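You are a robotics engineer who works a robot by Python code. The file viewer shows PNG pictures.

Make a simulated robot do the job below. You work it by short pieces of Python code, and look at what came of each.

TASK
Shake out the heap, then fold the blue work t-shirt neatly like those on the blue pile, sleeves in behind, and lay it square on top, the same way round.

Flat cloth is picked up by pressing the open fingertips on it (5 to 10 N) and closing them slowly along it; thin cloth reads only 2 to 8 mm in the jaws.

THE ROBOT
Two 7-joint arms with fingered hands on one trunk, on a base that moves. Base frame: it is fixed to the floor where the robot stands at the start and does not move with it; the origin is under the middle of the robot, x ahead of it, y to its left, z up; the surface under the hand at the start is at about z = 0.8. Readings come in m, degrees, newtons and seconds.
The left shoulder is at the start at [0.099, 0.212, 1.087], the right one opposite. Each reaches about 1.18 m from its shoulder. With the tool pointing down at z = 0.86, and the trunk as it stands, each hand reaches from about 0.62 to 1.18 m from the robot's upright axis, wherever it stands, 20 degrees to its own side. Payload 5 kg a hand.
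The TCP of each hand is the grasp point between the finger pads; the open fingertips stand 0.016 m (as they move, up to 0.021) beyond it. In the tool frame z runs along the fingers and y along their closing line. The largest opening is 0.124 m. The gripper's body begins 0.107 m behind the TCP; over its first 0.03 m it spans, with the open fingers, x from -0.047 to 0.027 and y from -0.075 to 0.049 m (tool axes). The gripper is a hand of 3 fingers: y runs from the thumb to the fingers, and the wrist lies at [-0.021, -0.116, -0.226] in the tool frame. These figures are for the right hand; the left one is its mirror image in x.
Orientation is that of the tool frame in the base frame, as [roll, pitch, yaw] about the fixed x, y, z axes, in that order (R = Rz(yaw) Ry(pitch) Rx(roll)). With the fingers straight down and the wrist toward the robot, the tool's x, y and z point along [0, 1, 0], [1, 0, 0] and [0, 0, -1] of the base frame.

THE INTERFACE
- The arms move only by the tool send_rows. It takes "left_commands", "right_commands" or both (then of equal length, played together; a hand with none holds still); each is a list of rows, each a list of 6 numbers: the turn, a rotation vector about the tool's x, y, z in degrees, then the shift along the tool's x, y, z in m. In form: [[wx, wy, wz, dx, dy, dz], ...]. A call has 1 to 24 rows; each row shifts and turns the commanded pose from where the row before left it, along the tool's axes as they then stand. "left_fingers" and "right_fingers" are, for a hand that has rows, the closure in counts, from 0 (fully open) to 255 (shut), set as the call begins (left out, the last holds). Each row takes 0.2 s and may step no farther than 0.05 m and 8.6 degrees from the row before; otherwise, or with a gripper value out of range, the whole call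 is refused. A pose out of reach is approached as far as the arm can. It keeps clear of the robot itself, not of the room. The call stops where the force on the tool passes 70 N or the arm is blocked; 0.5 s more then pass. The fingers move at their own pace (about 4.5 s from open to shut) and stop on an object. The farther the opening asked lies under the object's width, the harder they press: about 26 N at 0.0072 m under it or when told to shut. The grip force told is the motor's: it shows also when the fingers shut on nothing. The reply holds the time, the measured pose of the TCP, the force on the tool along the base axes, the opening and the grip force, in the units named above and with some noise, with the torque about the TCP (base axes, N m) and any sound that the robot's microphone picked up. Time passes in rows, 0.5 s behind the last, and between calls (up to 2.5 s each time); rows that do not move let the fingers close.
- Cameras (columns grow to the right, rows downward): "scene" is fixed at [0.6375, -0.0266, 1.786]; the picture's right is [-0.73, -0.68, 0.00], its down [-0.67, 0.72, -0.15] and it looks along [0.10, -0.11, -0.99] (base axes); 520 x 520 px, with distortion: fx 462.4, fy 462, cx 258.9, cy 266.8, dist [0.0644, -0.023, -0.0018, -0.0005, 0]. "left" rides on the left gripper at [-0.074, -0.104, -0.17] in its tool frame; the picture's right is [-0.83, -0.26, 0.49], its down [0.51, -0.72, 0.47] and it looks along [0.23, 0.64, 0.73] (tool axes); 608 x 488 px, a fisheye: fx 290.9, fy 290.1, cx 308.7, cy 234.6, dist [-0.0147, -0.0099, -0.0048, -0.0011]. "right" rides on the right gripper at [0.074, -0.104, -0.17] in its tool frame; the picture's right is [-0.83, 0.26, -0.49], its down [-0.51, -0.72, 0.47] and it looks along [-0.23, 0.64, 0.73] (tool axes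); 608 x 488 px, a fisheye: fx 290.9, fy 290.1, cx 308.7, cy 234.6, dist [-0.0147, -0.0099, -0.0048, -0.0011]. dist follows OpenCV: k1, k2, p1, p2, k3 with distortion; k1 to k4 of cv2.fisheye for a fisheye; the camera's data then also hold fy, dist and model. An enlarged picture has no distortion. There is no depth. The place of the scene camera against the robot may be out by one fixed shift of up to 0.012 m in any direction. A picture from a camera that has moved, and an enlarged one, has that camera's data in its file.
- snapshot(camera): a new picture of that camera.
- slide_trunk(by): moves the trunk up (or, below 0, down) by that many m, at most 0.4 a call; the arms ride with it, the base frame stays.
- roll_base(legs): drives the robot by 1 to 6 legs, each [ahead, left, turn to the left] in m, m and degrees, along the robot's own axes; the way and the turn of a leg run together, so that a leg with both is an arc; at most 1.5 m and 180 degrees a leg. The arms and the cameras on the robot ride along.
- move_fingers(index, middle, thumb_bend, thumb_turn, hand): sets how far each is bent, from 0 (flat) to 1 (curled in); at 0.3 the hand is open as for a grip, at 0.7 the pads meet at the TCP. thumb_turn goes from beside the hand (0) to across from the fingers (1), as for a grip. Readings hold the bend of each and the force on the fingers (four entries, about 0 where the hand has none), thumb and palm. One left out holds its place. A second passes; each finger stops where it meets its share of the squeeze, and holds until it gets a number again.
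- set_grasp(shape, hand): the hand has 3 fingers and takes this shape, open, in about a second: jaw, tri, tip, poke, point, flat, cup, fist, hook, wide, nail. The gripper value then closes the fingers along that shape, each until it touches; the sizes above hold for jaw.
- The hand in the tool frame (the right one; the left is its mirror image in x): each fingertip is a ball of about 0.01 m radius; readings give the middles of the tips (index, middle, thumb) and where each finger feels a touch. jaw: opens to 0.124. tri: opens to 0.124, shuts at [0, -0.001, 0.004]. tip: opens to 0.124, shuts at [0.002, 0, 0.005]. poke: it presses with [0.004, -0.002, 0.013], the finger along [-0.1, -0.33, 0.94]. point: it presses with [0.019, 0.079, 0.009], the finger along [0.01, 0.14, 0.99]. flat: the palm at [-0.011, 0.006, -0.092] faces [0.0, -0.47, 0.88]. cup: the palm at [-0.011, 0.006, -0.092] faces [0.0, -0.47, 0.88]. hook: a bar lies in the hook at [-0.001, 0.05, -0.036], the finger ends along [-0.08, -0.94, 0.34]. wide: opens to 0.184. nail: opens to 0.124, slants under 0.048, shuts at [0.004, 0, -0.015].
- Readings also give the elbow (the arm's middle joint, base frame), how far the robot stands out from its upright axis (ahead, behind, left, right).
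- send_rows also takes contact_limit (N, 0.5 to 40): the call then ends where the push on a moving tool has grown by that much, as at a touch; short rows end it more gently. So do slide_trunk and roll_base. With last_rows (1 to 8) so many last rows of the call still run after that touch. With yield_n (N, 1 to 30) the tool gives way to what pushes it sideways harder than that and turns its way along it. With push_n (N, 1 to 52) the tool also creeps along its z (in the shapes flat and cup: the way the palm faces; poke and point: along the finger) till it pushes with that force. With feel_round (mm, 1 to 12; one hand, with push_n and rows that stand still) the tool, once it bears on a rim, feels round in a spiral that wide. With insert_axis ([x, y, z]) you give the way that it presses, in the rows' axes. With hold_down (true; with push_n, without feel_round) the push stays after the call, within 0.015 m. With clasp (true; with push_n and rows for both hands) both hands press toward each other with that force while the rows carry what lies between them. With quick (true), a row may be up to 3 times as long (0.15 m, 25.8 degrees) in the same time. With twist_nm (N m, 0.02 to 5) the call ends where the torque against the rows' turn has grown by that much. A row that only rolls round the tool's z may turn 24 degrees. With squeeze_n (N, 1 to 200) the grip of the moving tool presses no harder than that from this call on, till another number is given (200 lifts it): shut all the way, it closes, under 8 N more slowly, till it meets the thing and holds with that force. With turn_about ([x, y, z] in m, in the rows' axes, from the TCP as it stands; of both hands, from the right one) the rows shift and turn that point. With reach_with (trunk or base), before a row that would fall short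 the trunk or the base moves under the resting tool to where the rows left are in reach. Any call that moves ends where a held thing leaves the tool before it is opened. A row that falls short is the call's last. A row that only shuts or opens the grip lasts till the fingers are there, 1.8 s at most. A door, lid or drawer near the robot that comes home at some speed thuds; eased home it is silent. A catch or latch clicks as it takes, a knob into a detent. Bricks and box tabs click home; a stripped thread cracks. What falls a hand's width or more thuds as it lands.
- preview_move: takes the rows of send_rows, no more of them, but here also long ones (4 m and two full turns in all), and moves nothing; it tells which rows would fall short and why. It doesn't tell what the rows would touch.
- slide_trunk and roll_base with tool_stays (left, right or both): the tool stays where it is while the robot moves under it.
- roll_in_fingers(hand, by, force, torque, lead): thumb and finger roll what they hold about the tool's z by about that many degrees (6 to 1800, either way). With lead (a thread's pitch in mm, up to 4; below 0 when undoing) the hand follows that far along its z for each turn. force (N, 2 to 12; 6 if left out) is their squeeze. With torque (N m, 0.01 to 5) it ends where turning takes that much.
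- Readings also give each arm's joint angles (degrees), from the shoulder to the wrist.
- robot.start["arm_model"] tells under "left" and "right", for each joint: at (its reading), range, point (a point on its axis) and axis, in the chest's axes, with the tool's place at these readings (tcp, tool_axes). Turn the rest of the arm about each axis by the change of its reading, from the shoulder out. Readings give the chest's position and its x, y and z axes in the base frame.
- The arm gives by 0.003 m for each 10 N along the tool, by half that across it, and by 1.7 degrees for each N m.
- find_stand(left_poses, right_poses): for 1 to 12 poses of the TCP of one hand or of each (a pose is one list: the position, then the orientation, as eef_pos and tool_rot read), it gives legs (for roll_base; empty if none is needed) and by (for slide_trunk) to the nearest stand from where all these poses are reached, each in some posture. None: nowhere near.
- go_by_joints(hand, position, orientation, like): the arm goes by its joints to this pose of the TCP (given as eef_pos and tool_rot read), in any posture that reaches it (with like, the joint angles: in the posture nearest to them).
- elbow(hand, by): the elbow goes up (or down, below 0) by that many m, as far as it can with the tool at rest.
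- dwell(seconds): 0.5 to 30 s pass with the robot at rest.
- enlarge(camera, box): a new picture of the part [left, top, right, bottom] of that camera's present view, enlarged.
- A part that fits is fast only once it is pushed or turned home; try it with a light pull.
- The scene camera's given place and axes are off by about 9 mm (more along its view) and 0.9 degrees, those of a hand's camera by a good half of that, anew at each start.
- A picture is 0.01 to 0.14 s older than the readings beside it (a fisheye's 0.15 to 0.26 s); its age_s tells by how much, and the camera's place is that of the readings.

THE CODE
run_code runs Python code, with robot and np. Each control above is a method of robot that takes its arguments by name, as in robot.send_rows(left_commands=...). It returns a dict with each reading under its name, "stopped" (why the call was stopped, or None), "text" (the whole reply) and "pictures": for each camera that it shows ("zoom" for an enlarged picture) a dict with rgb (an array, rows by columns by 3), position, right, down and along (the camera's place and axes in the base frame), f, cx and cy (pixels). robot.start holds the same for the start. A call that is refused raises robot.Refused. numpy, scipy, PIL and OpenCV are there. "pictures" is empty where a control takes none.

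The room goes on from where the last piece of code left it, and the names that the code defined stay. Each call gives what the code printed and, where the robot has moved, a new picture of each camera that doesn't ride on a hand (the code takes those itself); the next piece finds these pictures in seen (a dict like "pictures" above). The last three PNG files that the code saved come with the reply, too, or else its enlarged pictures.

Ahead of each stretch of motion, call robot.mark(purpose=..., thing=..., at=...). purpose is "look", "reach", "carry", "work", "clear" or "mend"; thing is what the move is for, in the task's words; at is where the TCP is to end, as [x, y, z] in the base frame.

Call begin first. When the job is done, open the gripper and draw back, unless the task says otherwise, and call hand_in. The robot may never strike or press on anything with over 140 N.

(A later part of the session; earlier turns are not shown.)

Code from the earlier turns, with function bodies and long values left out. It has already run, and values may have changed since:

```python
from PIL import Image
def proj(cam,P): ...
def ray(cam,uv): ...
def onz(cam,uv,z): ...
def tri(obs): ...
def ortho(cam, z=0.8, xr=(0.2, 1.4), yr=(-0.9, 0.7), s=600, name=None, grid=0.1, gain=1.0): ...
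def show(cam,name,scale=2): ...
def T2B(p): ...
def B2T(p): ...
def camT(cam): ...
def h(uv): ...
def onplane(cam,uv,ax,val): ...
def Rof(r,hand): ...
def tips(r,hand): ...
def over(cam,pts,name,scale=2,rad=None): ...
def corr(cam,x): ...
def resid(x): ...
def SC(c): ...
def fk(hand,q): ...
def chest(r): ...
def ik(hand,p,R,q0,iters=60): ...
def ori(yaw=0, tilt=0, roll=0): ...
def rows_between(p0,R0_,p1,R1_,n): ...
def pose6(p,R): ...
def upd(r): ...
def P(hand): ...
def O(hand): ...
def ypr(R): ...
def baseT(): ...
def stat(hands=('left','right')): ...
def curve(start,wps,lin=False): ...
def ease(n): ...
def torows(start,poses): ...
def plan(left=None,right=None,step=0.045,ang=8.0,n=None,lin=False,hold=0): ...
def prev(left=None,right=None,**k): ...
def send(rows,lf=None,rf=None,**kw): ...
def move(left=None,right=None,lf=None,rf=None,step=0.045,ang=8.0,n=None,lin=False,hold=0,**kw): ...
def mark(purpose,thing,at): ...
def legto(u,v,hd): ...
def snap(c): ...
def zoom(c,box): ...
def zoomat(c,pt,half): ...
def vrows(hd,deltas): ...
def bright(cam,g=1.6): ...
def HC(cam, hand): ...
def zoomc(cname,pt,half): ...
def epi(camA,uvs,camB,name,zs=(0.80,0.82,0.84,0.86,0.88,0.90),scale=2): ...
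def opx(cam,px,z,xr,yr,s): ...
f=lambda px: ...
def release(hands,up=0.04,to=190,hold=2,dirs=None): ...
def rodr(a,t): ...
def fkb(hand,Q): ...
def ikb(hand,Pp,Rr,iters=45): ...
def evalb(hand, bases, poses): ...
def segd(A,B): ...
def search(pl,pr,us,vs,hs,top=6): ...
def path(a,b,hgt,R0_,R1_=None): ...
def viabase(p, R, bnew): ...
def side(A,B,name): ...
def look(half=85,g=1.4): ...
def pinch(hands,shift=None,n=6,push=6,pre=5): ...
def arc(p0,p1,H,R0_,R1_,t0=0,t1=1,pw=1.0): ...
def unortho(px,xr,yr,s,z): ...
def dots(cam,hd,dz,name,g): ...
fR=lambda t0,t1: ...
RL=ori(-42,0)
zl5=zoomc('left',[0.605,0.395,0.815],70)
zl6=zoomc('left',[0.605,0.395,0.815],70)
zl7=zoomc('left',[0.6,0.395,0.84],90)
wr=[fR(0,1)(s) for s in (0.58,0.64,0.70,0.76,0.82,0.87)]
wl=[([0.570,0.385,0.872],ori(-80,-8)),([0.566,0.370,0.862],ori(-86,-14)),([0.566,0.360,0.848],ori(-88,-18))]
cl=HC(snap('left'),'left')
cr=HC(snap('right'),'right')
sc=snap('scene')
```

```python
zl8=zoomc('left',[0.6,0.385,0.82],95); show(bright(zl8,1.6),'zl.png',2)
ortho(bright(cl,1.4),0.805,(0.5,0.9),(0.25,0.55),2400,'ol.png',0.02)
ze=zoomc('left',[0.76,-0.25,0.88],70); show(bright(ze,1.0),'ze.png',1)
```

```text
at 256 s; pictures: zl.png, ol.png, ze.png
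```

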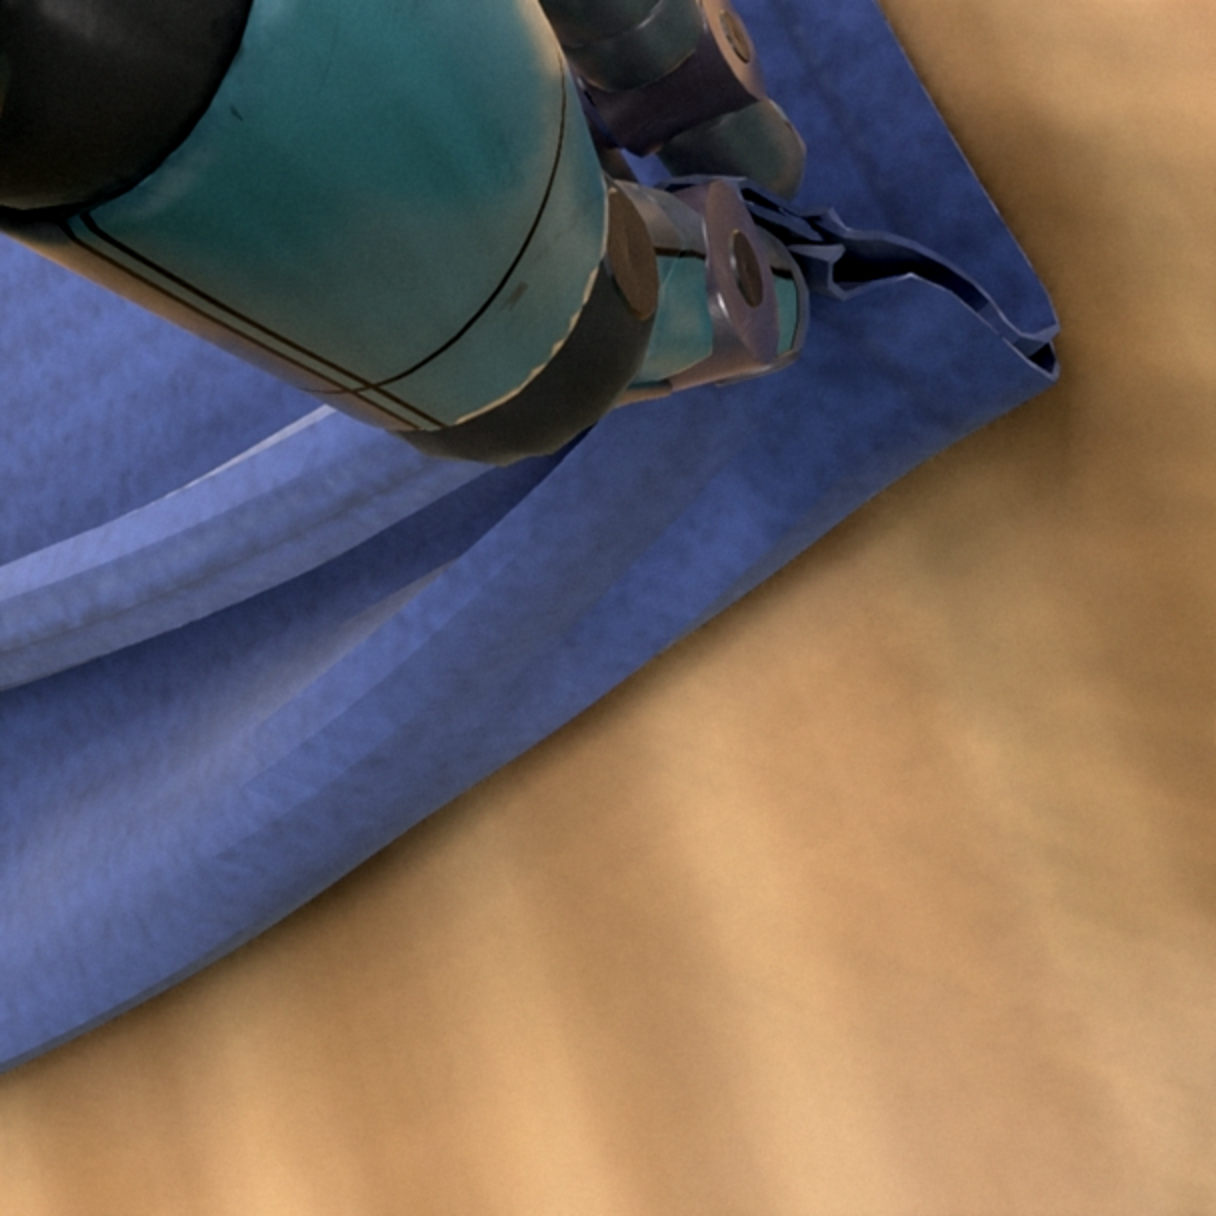

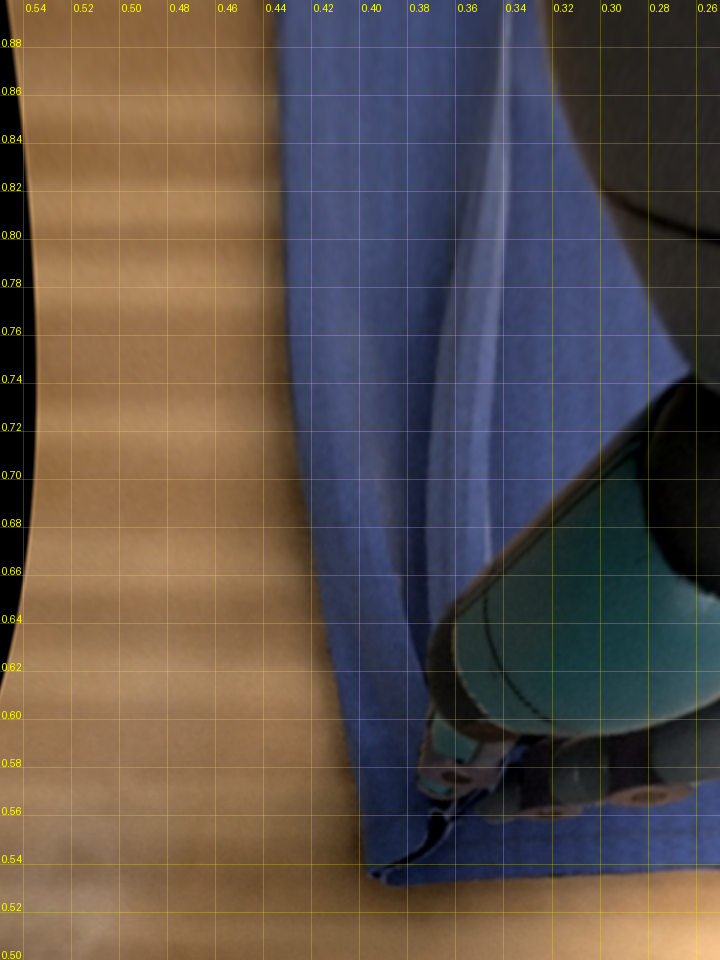

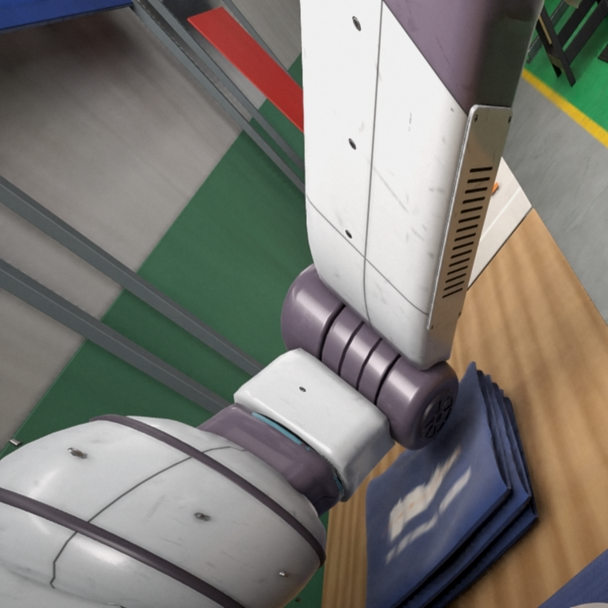

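```python
mark('work','left side of the t-shirt',[1.022,0.281,0.848])
upd(robot.elbow(hand='right',by=0.09)); stat(['right'])
mark('mend','left hem corner of the t-shirt',[0.578,0.462,0.822])
move(right=[([1.022,0.286,0.875],ori(76.5,29)),([1.022,0.281,0.850],ori(76,30))],
     left=[([0.570,0.385,0.856],ori(-86,-10)),([0.574,0.425,0.852],ori(-83,-3)),([0.578,0.455,0.838],ori(-80,0)),([0.580,0.466,0.822],ori(-80,0))],step=0.02)
stat(['left','right'])
zl9=zoomc('left',[0.6,0.46,0.82],100); show(bright(zl9,1.6),'zl.png',2)
sc=snap('scene'); ortho(bright(sc,1.5),0.81,(0.45,1.3),(-0.5,0.75),900,'os.png',0.05)
```

```text
right P [1.0215 0.2946 0.9014] ypr [76.6 28.   0.2] F [ 0.2  0.3 -0.4] gap 0.0 grip 25.9 ff [0.0, 0.1, 0.0, 0.0, 0.1, 0.0] q [106.8, 66.8, -68.8, 89.3, 110.0, -32.0, -30.5] elb [ 0.75 -0.28  1.03]
base [9.80e-02 5.00e-03 4.02e+01] t 257.4 stopped None chest [0.1742, -0.0045, 1.0986]
["left joints allow a turn about the tool's z of: [130.0, -200.0]", "right joints allow a turn about the tool's z of: [0.0, -150.0]"]
left P [0.5784 0.4654 0.8217] ypr [-79.8   0.1   0. ] F [ 0.  -0.9  0.7] gap 0.0 grip 25.8 ff [0.0, 0.1, 0.0, 0.1, 0.1, 0.0] q [97.1, 34.1, -54.9, 100.1, 101.6, -92.3, -58.6] elb [0.17 0.66 0.91]
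right P [1.022  0.2807 0.8499] ypr [76.2 30.  -0.6] F [0.1 0.  0. ] gap 0.0 grip 25.7 ff [0.0, 0.0, 0.0, 0.0, 0.0, 0.0] q [99.6, 68.0, -67.0, 89.8, 114.5, -26.0, -38.1] elb [ 0.74 -0.3   1.01]
base [9.80e-02 5.00e-03 4.02e+01] t 259.9 stopped None chest [0.1738, -0.0043, 1.0999]
at 260 s; pictures: scene, zl.png, os.png
```

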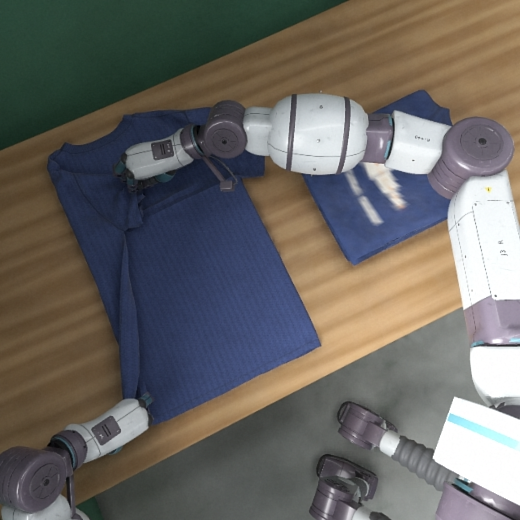

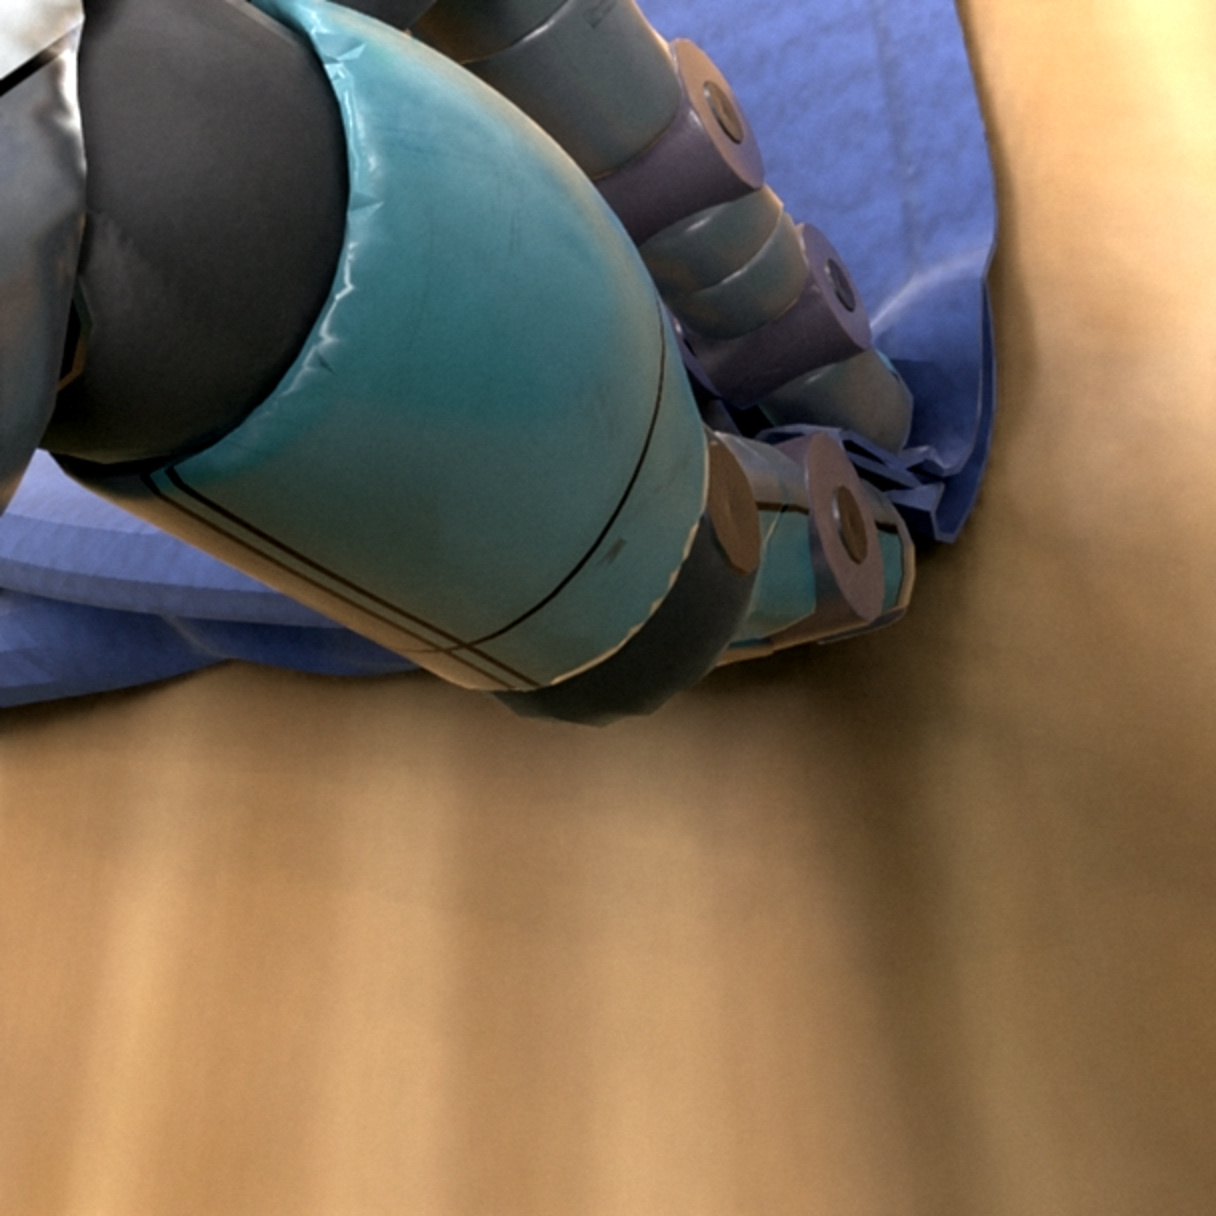

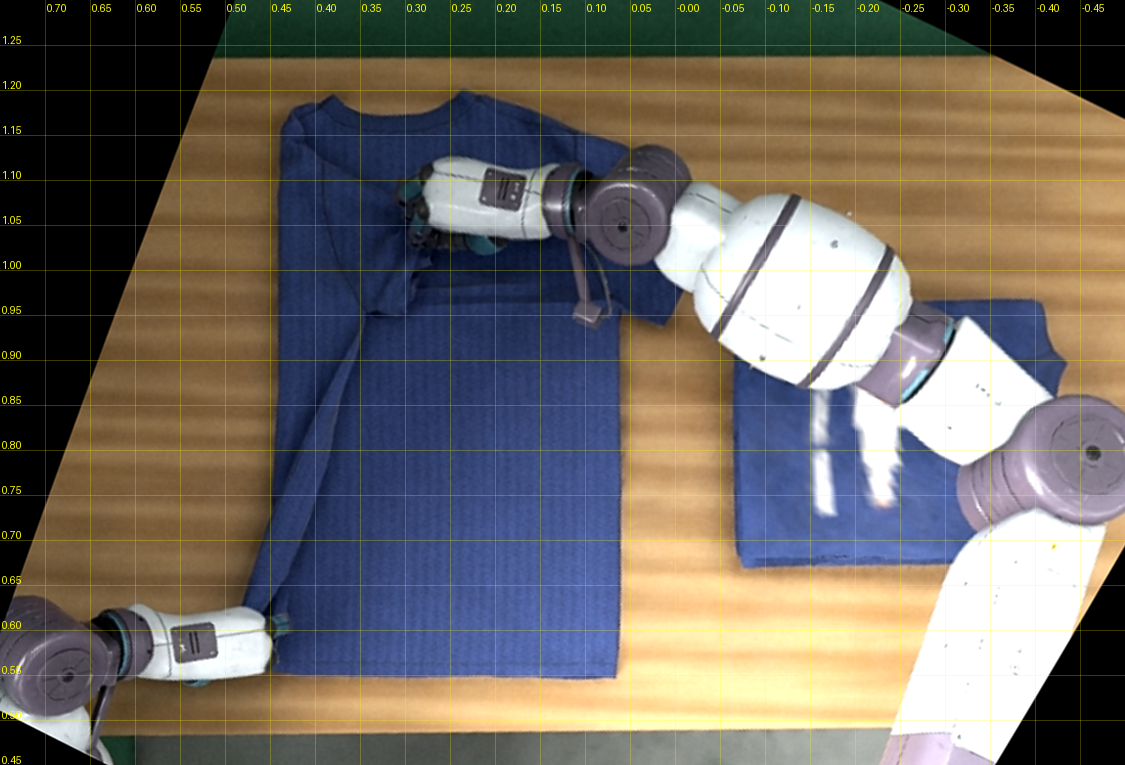

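```python
send({'left':vrows('left',[[0,0.001,-0.003],[0,0.004,0],[0,0.005,0],[0,0.005,0],[0,0.004,0.004],[0,0.003,0.012],[0,0.003,0.014]])},lf=170)
stat(['left'])
zl10=zoomc('left',[0.59,0.48,0.815],80); dots(zl10,'left',-0.033,'zl.png',1.7)
ortho(bright(zl10,1.6),0.808,(0.5,0.72),(0.38,0.58),4000,'ol.png',0.02)
```

```text
["left joints allow a turn about the tool's z of: [120.0, -210.0]"]
left P [0.5793 0.4905 0.849 ] ypr [-79.8   0.1   0.1] F [ 0.1 -0.7  0.2] gap 0.0413 grip 0.1 ff [0.0, 0.0, 0.1, 0.0, 0.1, 0.0] q [99.1, 34.4, -53.3, 97.8, 103.4, -95.0, -59.6] elb [0.17 0.66 0.92]
base [9.80e-02 5.00e-03 4.02e+01] t 261.7 stopped None chest [0.1738, -0.0045, 1.0999]
left [[0.576, 0.459, 0.844], [0.599, 0.462, 0.843], [0.574, 0.522, 0.845]]
at 262 s; pictures: scene, zl.png, ol.png
```

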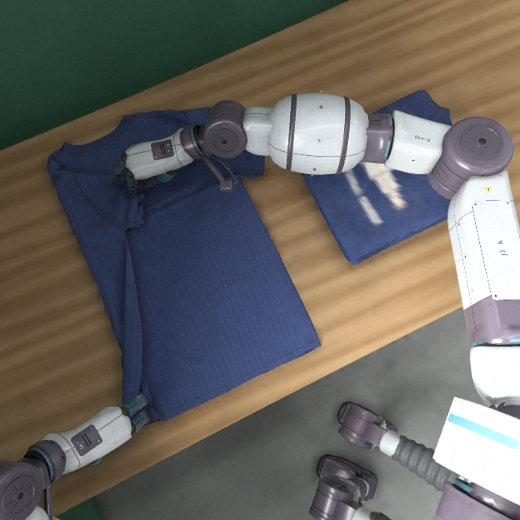

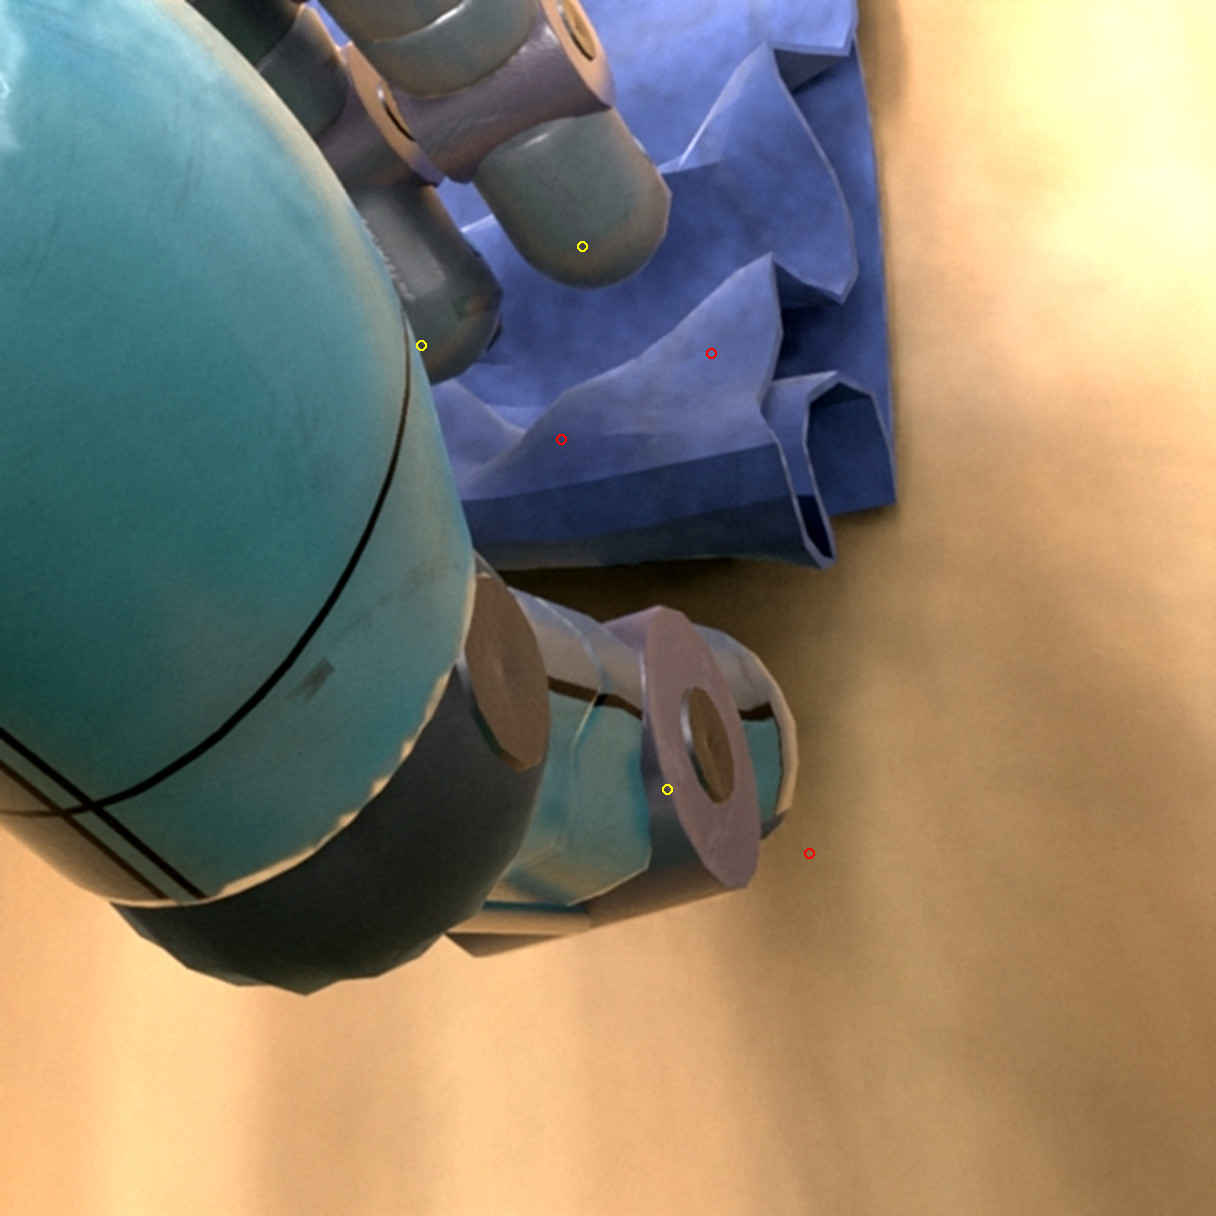

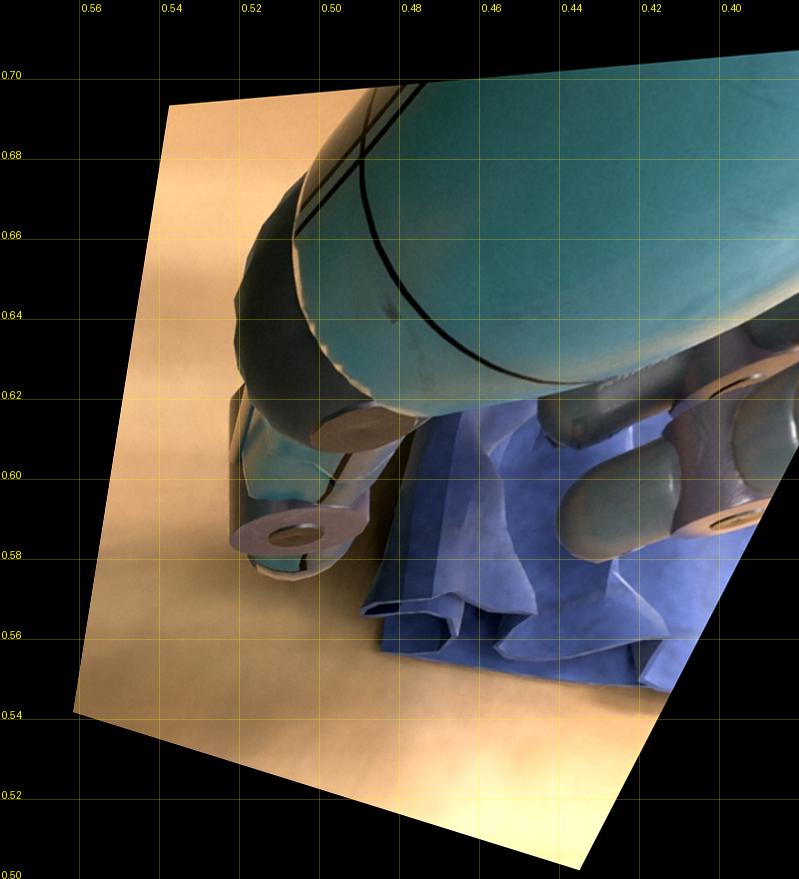

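```python
mark('mend','left hem corner of the t-shirt',[0.586,0.483,0.8205])
RL=ori(-92,0)
move(left=[([0.584,0.485,0.840],ori(-88,0)),([0.586,0.483,0.8205],RL)],lf=209,step=0.008,ang=4)
stat(['left'])
zl11=zoomc('left',[0.585,0.48,0.815],65)
send({'left':[[0.]*6]*5},lf=255); stat(['left'])
zl12=zoomc('left',[0.585,0.48,0.815],65)
move(left=[([0.587,0.492,0.834],RL),([0.589,0.503,0.848],RL)],step=0.012)
stat(['left'])
zl13=zoomc('left',[0.585,0.48,0.825],90)
side(Image.fromarray(bright(zl11,1.7)['rgb']),Image.fromarray(bright(zl12,1.7)['rgb']),'zl.png')
show(bright(zl13,1.7),'zl2.png',2)
```

```text
["left joints allow a turn about the tool's z of: [110.0, -220.0]"]
left P [0.5855 0.4828 0.821 ] ypr [-92.1   0.1   0. ] F [ 0.2 -0.5  0.2] gap 0.0205 grip 0.2 ff [0.0, 0.0, 0.0, 0.1, 0.0, 0.1] q [99.1, 31.2, -56.0, 93.8, 104.3, -99.8, -70.9] elb [0.19 0.65 0.91]
base [9.80e-02 5.00e-03 4.02e+01] t 263.7 stopped None chest [0.1737, -0.0043, 1.1003]
["left joints allow a turn about the tool's z of: [110.0, -220.0]"]
left P [0.5855 0.4826 0.8212] ypr [-92.1   0.1  -0.1] F [ 0.5 -0.5  0.4] gap 0.0 grip 25.7 ff [0.1, 0.1, 0.1, 0.0, 0.0, 0.1] q [99.1, 31.2, -56.0, 93.9, 104.3, -99.8, -70.8] elb [0.19 0.65 0.91]
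base [9.80e-02 5.00e-03 4.02e+01] t 266.1 stopped None chest [0.1738, -0.0044, 1.1003]
["left joints allow a turn about the tool's z of: [110.0, -230.0]"]
left P [0.5887 0.5032 0.8475] ypr [-92.1   0.1  -0.1] F [ 0.3 -0.6 -0.3] gap 0.0 grip 25.7 ff [0.0, 0.1, 0.0, 0.0, 0.0, 0.0] q [101.2, 31.0, -54.8, 91.4, 105.7, -102.3, -71.5] elb [0.2  0.65 0.93]
base [9.80e-02 5.00e-03 4.02e+01] t 267.5 stopped None chest [0.1738, -0.0044, 1.1003]
at 268 s; pictures: scene, zl.png, zl2.png
```

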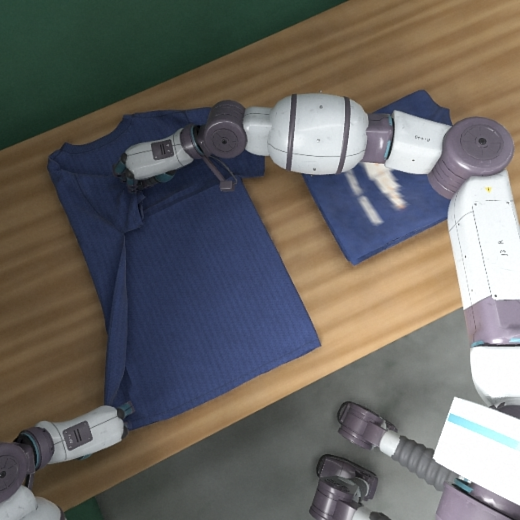

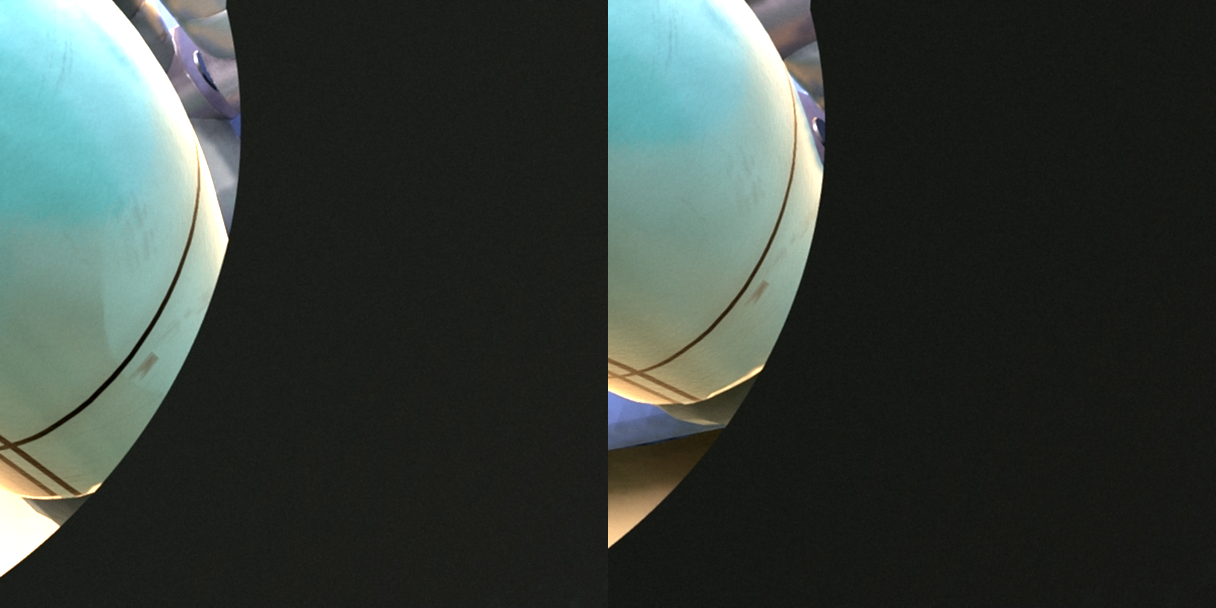

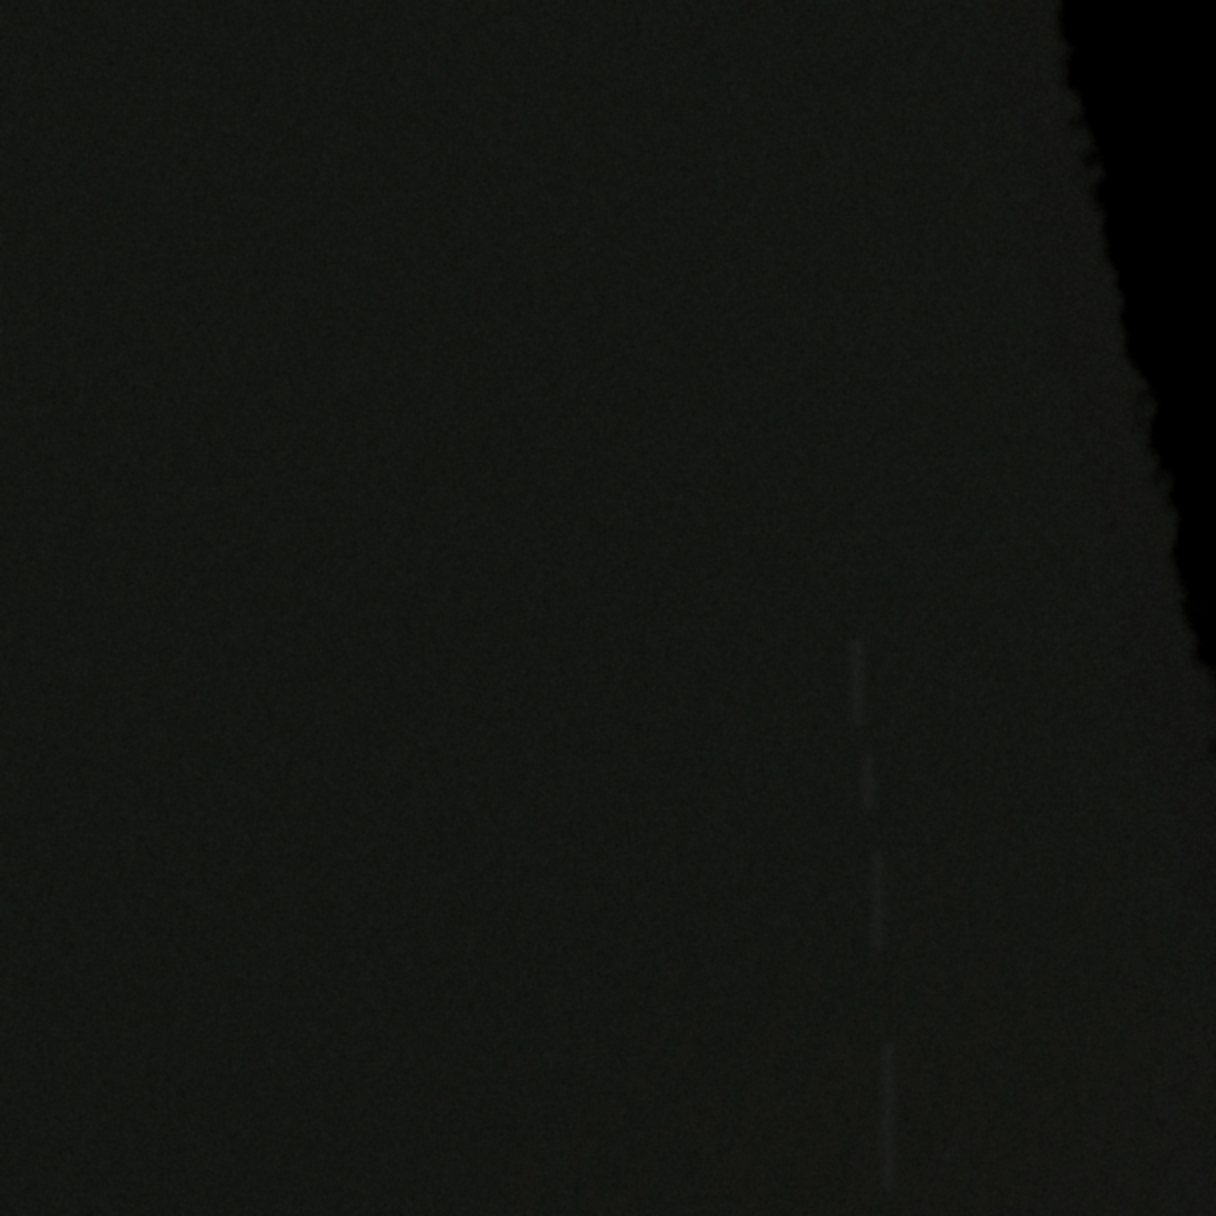

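```python
zs4=zoomc('scene',[0.66,0.44,0.81],70)
ortho(bright(zs4,1.9),0.812,(0.5,0.82),(0.28,0.60),3000,'os.png',0.02)
show(snap('left'),'l.png',1)
```

```text
at 268 s; pictures: os.png, l.png
```

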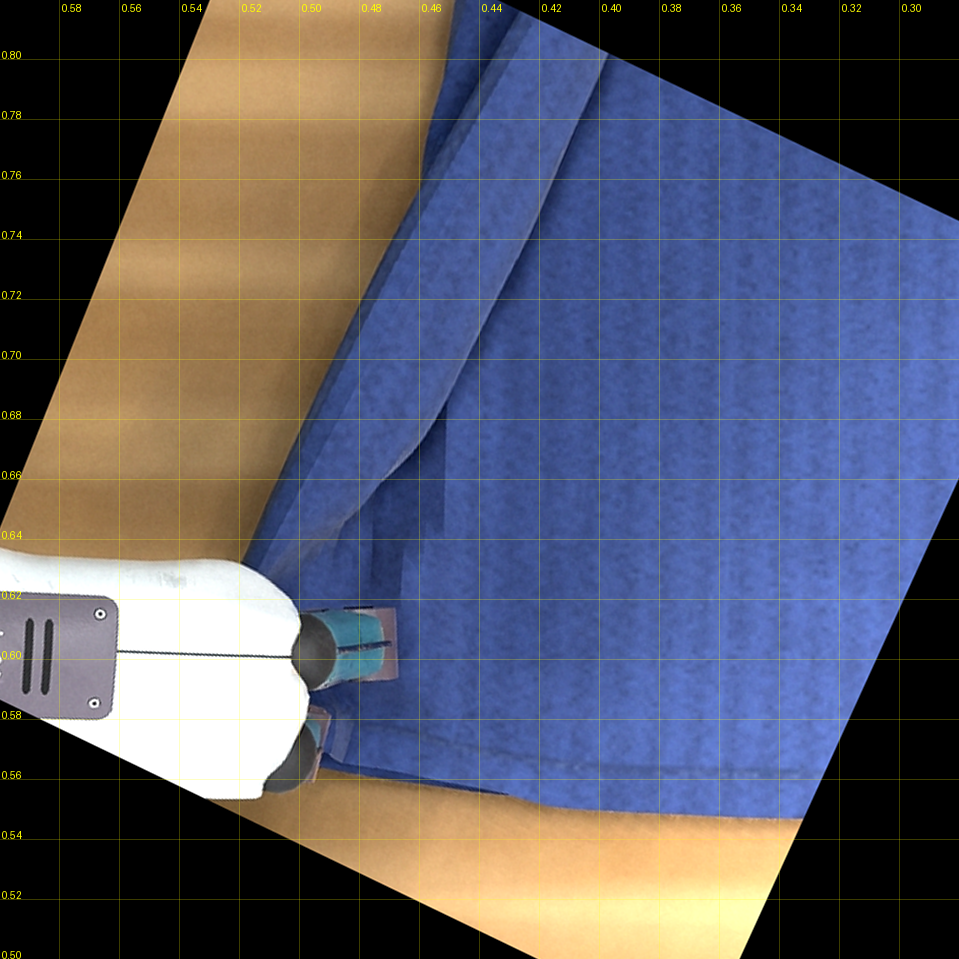

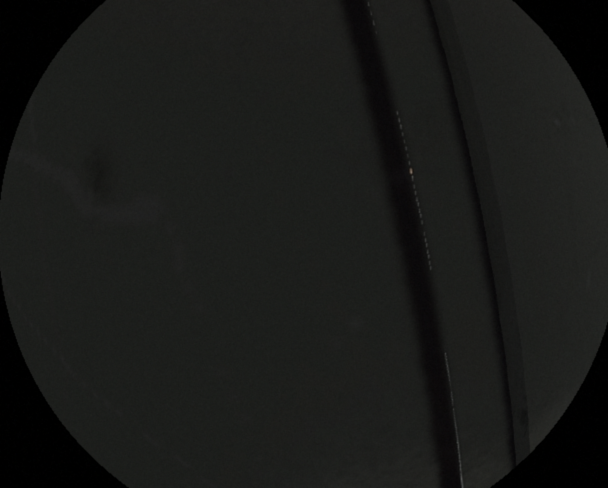

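```python
mark('work','left side of the t-shirt',[0.570,0.380,0.832])
move(left=[([0.584,0.485,0.868],ori(-87,-2)),([0.576,0.450,0.881],ori(-82,-7)),([0.571,0.415,0.875],ori(-80,-13)),([0.569,0.393,0.858],ori(-80,-19)),([0.569,0.384,0.842],ori(-80,-22))],step=0.02)
stat(['left','right'])
cl=HC(snap('left'),'left')
zl14=zoomc('left',[0.6,0.40,0.82],105); show(bright(zl14,1.6),'zl.png',2)
zs4=zoomc('scene',[0.78,0.38,0.81],120)
ortho(bright(zs4,1.9),0.812,(0.5,1.05),(0.22,0.52),2000,'os.png',0.02)
ortho(bright(cl,1.4),0.805,(0.5,0.9),(0.25,0.55),2400,'ol.png',0.02)
```

```text
["left joints allow a turn about the tool's z of: [150.0, -180.0]"]
left P [0.5696 0.3838 0.8408] ypr [-79.8 -22.4   0.1] F [ 0.2 -0.8 -1. ] gap 0.0 grip 26.9 ff [0.1, 0.1, 0.0, 0.0, 0.0, 0.0] q [105.9, 26.7, -65.5, 112.0, 87.6, -98.9, -38.4] elb [0.24 0.64 0.95]
right P [1.022  0.2808 0.8501] ypr [76.2 30.  -0.6] F [ 0.4 -0.1  0.1] gap 0.0 grip 25.9 ff [0.1, 0.0, 0.0, 0.0, 0.0, 0.0] q [99.8, 68.0, -67.1, 89.8, 114.4, -26.0, -37.9] elb [ 0.74 -0.3   1.01]
base [9.80e-02 5.00e-03 4.02e+01] t 269.9 stopped None chest [0.1743, -0.0045, 1.0987]
at 270 s; pictures: scene, zl.png, os.png, ol.png
```

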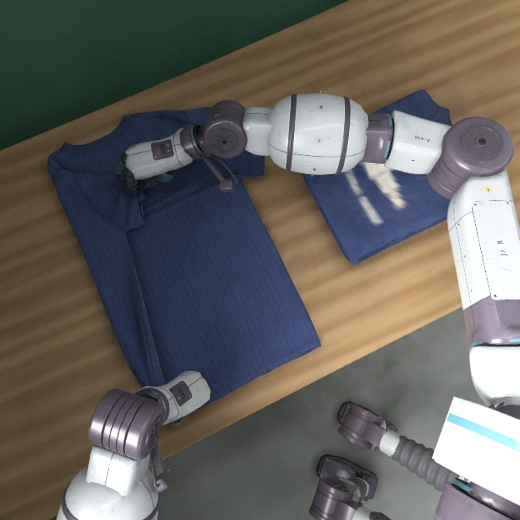

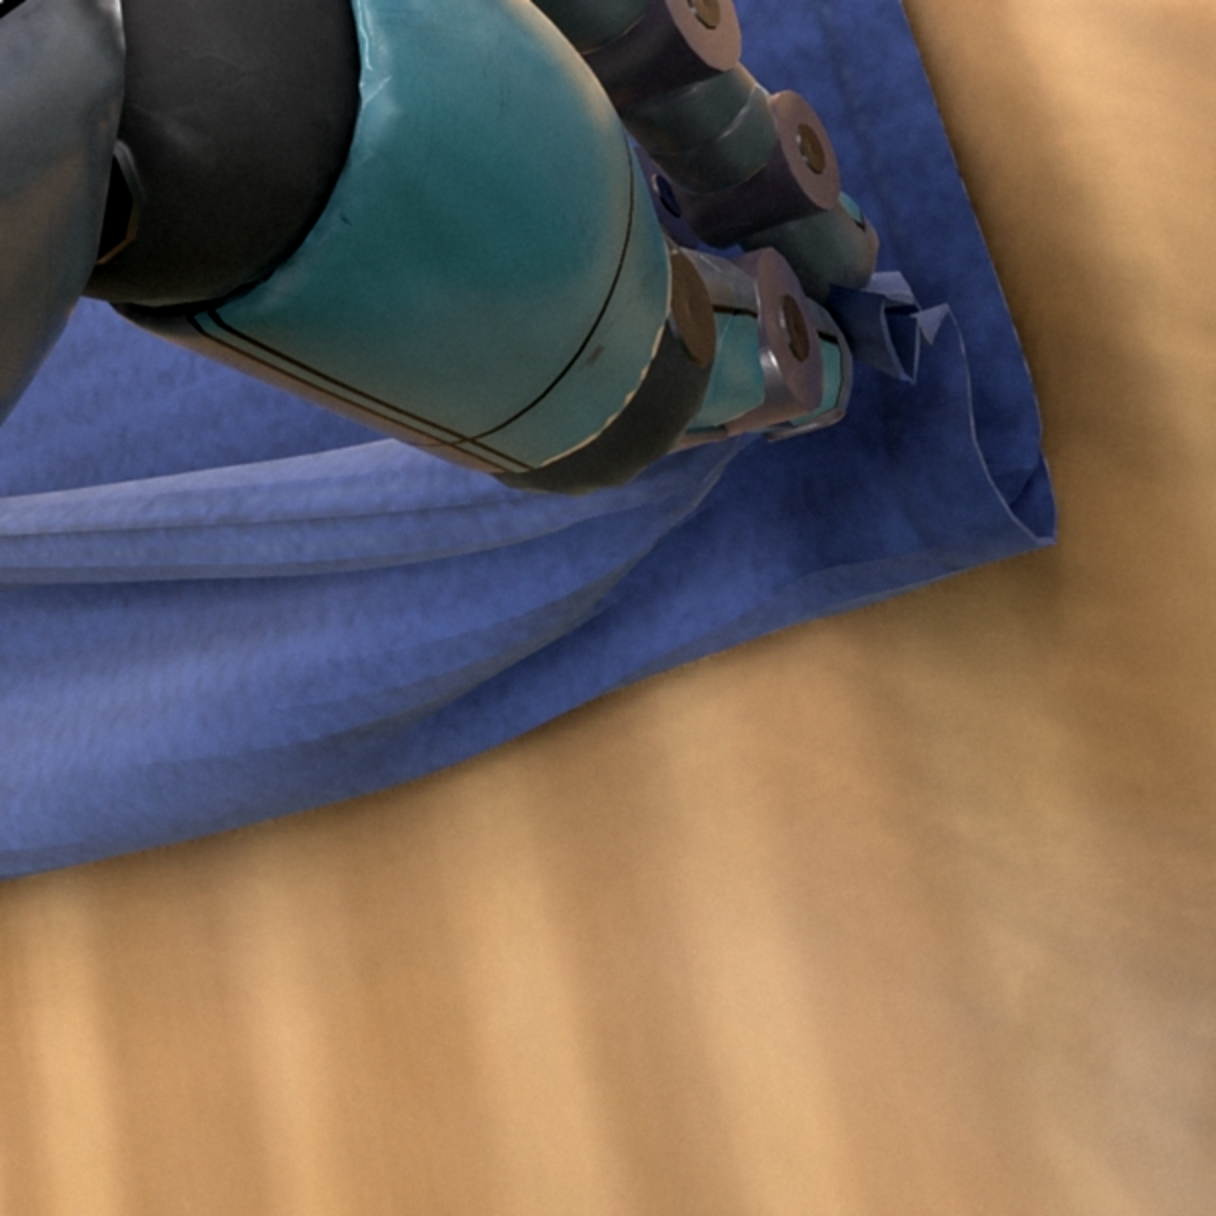

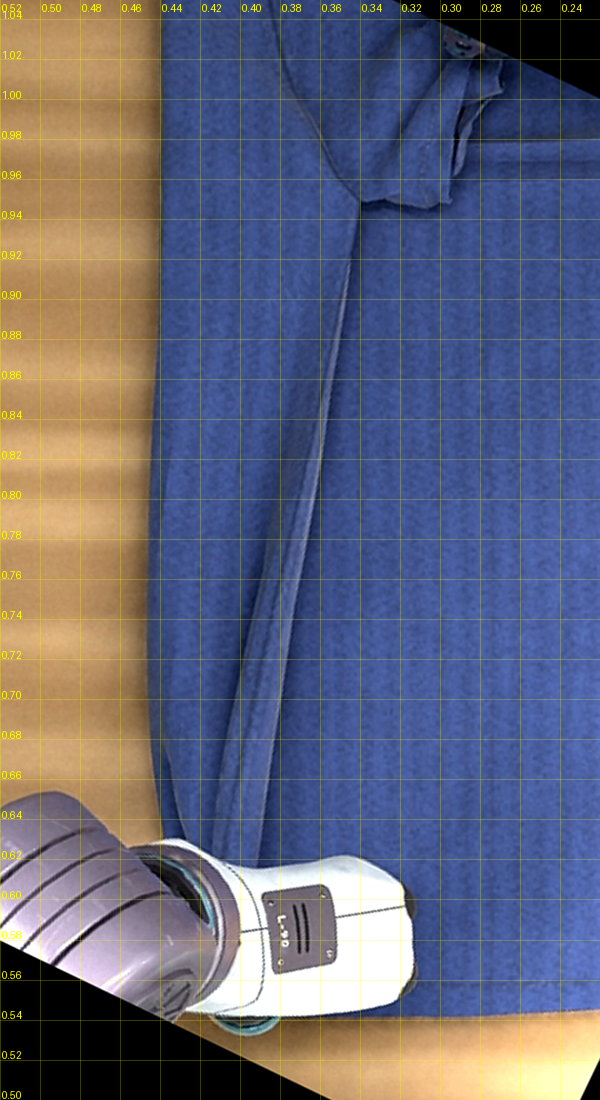

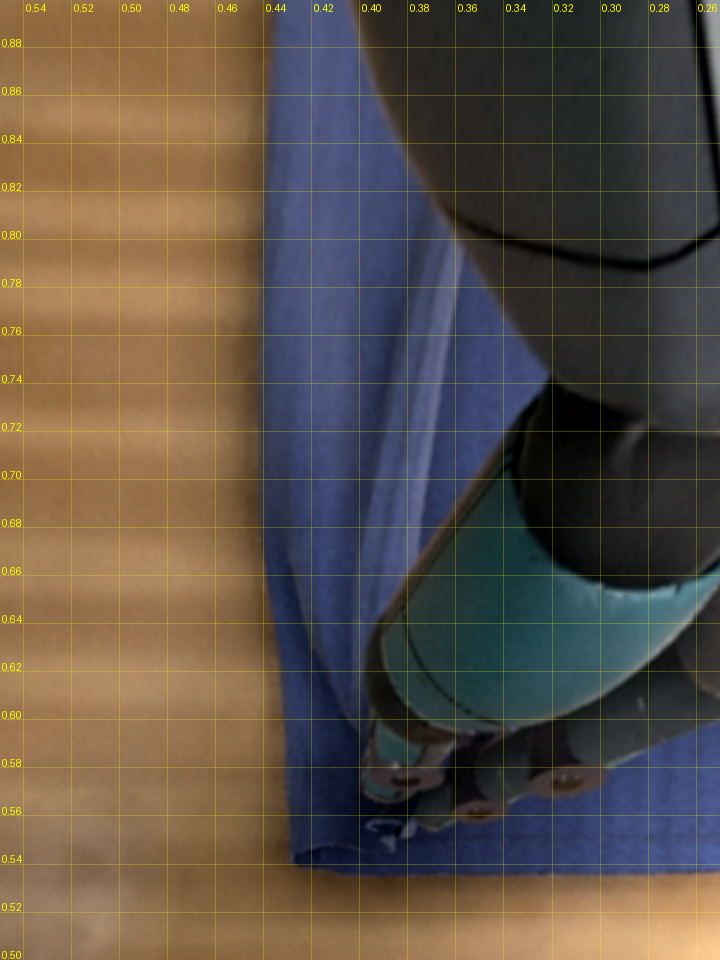

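```python
wl=[([0.569,0.378,0.833],ori(-80,-18))]; wr=[([1.022,0.279,0.840],ori(75,29))]
wl2=[([0.570,0.372,0.832],ori(-80,-12)),([0.572,0.362,0.832],ori(-80,-3)),([0.574,0.340,0.832],ori(-80,6)),([0.574,0.312,0.832],ori(-80,10)),([0.574,0.295,0.86],ori(-80,8))]
wr2=[([1.022,0.274,0.840],ori(74,27)),([1.022,0.262,0.840],ori(73,22)),([1.022,0.245,0.840],ori(72,16)),([1.022,0.225,0.843],ori(71,12)),([1.022,0.205,0.88],ori(70,10))]
prev(left=wl+wl2,right=wr+wr2,step=0.015)
```

```text
19 rows; every row is in reach
left fingertips at the last pose, as now bent (base frame): [[0.629, 0.066, 0.856], [0.655, 0.062, 0.858], [0.643, 0.078, 0.856]]
right fingertips at the last pose, as now bent (base frame): [[1.025, -0.168, 0.875], [1.041, -0.183, 0.876], [1.021, -0.185, 0.873]]
at 270 s; pictures: scene
```

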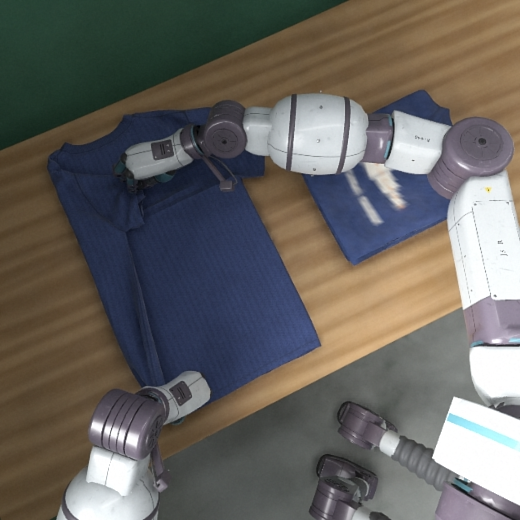

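```python
move(left=wl,right=wr,step=0.012)
mark('clear','left side of the t-shirt',[1.022,0.205,0.88])
wl2=[([0.570,0.372,0.831],ori(-80,-12)),([0.572,0.362,0.829],ori(-80,-3)),([0.574,0.340,0.828],ori(-80,6)),([0.574,0.312,0.828],ori(-80,10)),([0.574,0.290,0.865],ori(-80,8))]
rows,_=plan(wl2,wr2,0.02,8.0)
rows={k:[[0.]*6]*3+v for k,v in rows.items()}
send(rows,lf=205,rf=205); stat(['left','right'])
cl=HC(snap('left'),'left'); cr=HC(snap('right'),'right')
zl15=zoomc('left',[0.62,0.38,0.81],105); zr15=zoomc('right',[1.02,0.30,0.81],105)
side(Image.fromarray(bright(zl15,1.6)['rgb']),Image.fromarray(bright(zr15,1.9)['rgb']),'hands.png')
zs4=zoomc('scene',[0.86,0.33,0.81],175)
ortho(bright(zs4,1.9),0.812,(0.5,1.25),(0.0,0.52),1500,'os.png',0.05)
```

```text
["left joints allow a turn about the tool's z of: [150.0, -180.0]", "right joints allow a turn about the tool's z of: [0.0, -150.0]"]
["left joints allow a turn about the tool's z of: [150.0, -190.0]", "right joints allow a turn about the tool's z of: [180.0, -150.0]"]
left P [0.5739 0.2897 0.8655] ypr [-80.1   8.3   0.2] F [ 0.  -0.4  0.3] gap 0.0248 grip 0.2 ff [0.0, 0.1, 0.1, 0.0, 0.0, 0.0] q [95.6, 26.7, -55.5, 112.9, 101.9, -83.5, -41.3] elb [0.21 0.63 0.88]
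right P [1.0223 0.2056 0.8802] ypr [70.  10.2  0. ] F [-0.  -0.2 -0.1] gap 0.0254 grip 0.0 ff [0.0, 0.0, 0.0, 0.1, 0.0, 0.0] q [113.4, 71.2, -74.6, 91.7, 95.9, -47.2, -13.4] elb [ 0.74 -0.31  1.06]
base [9.80e-02 5.00e-03 4.02e+01] t 275.2 stopped None chest [0.1734, -0.0044, 1.1002]
at 275 s; pictures: scene, hands.png, os.png
```

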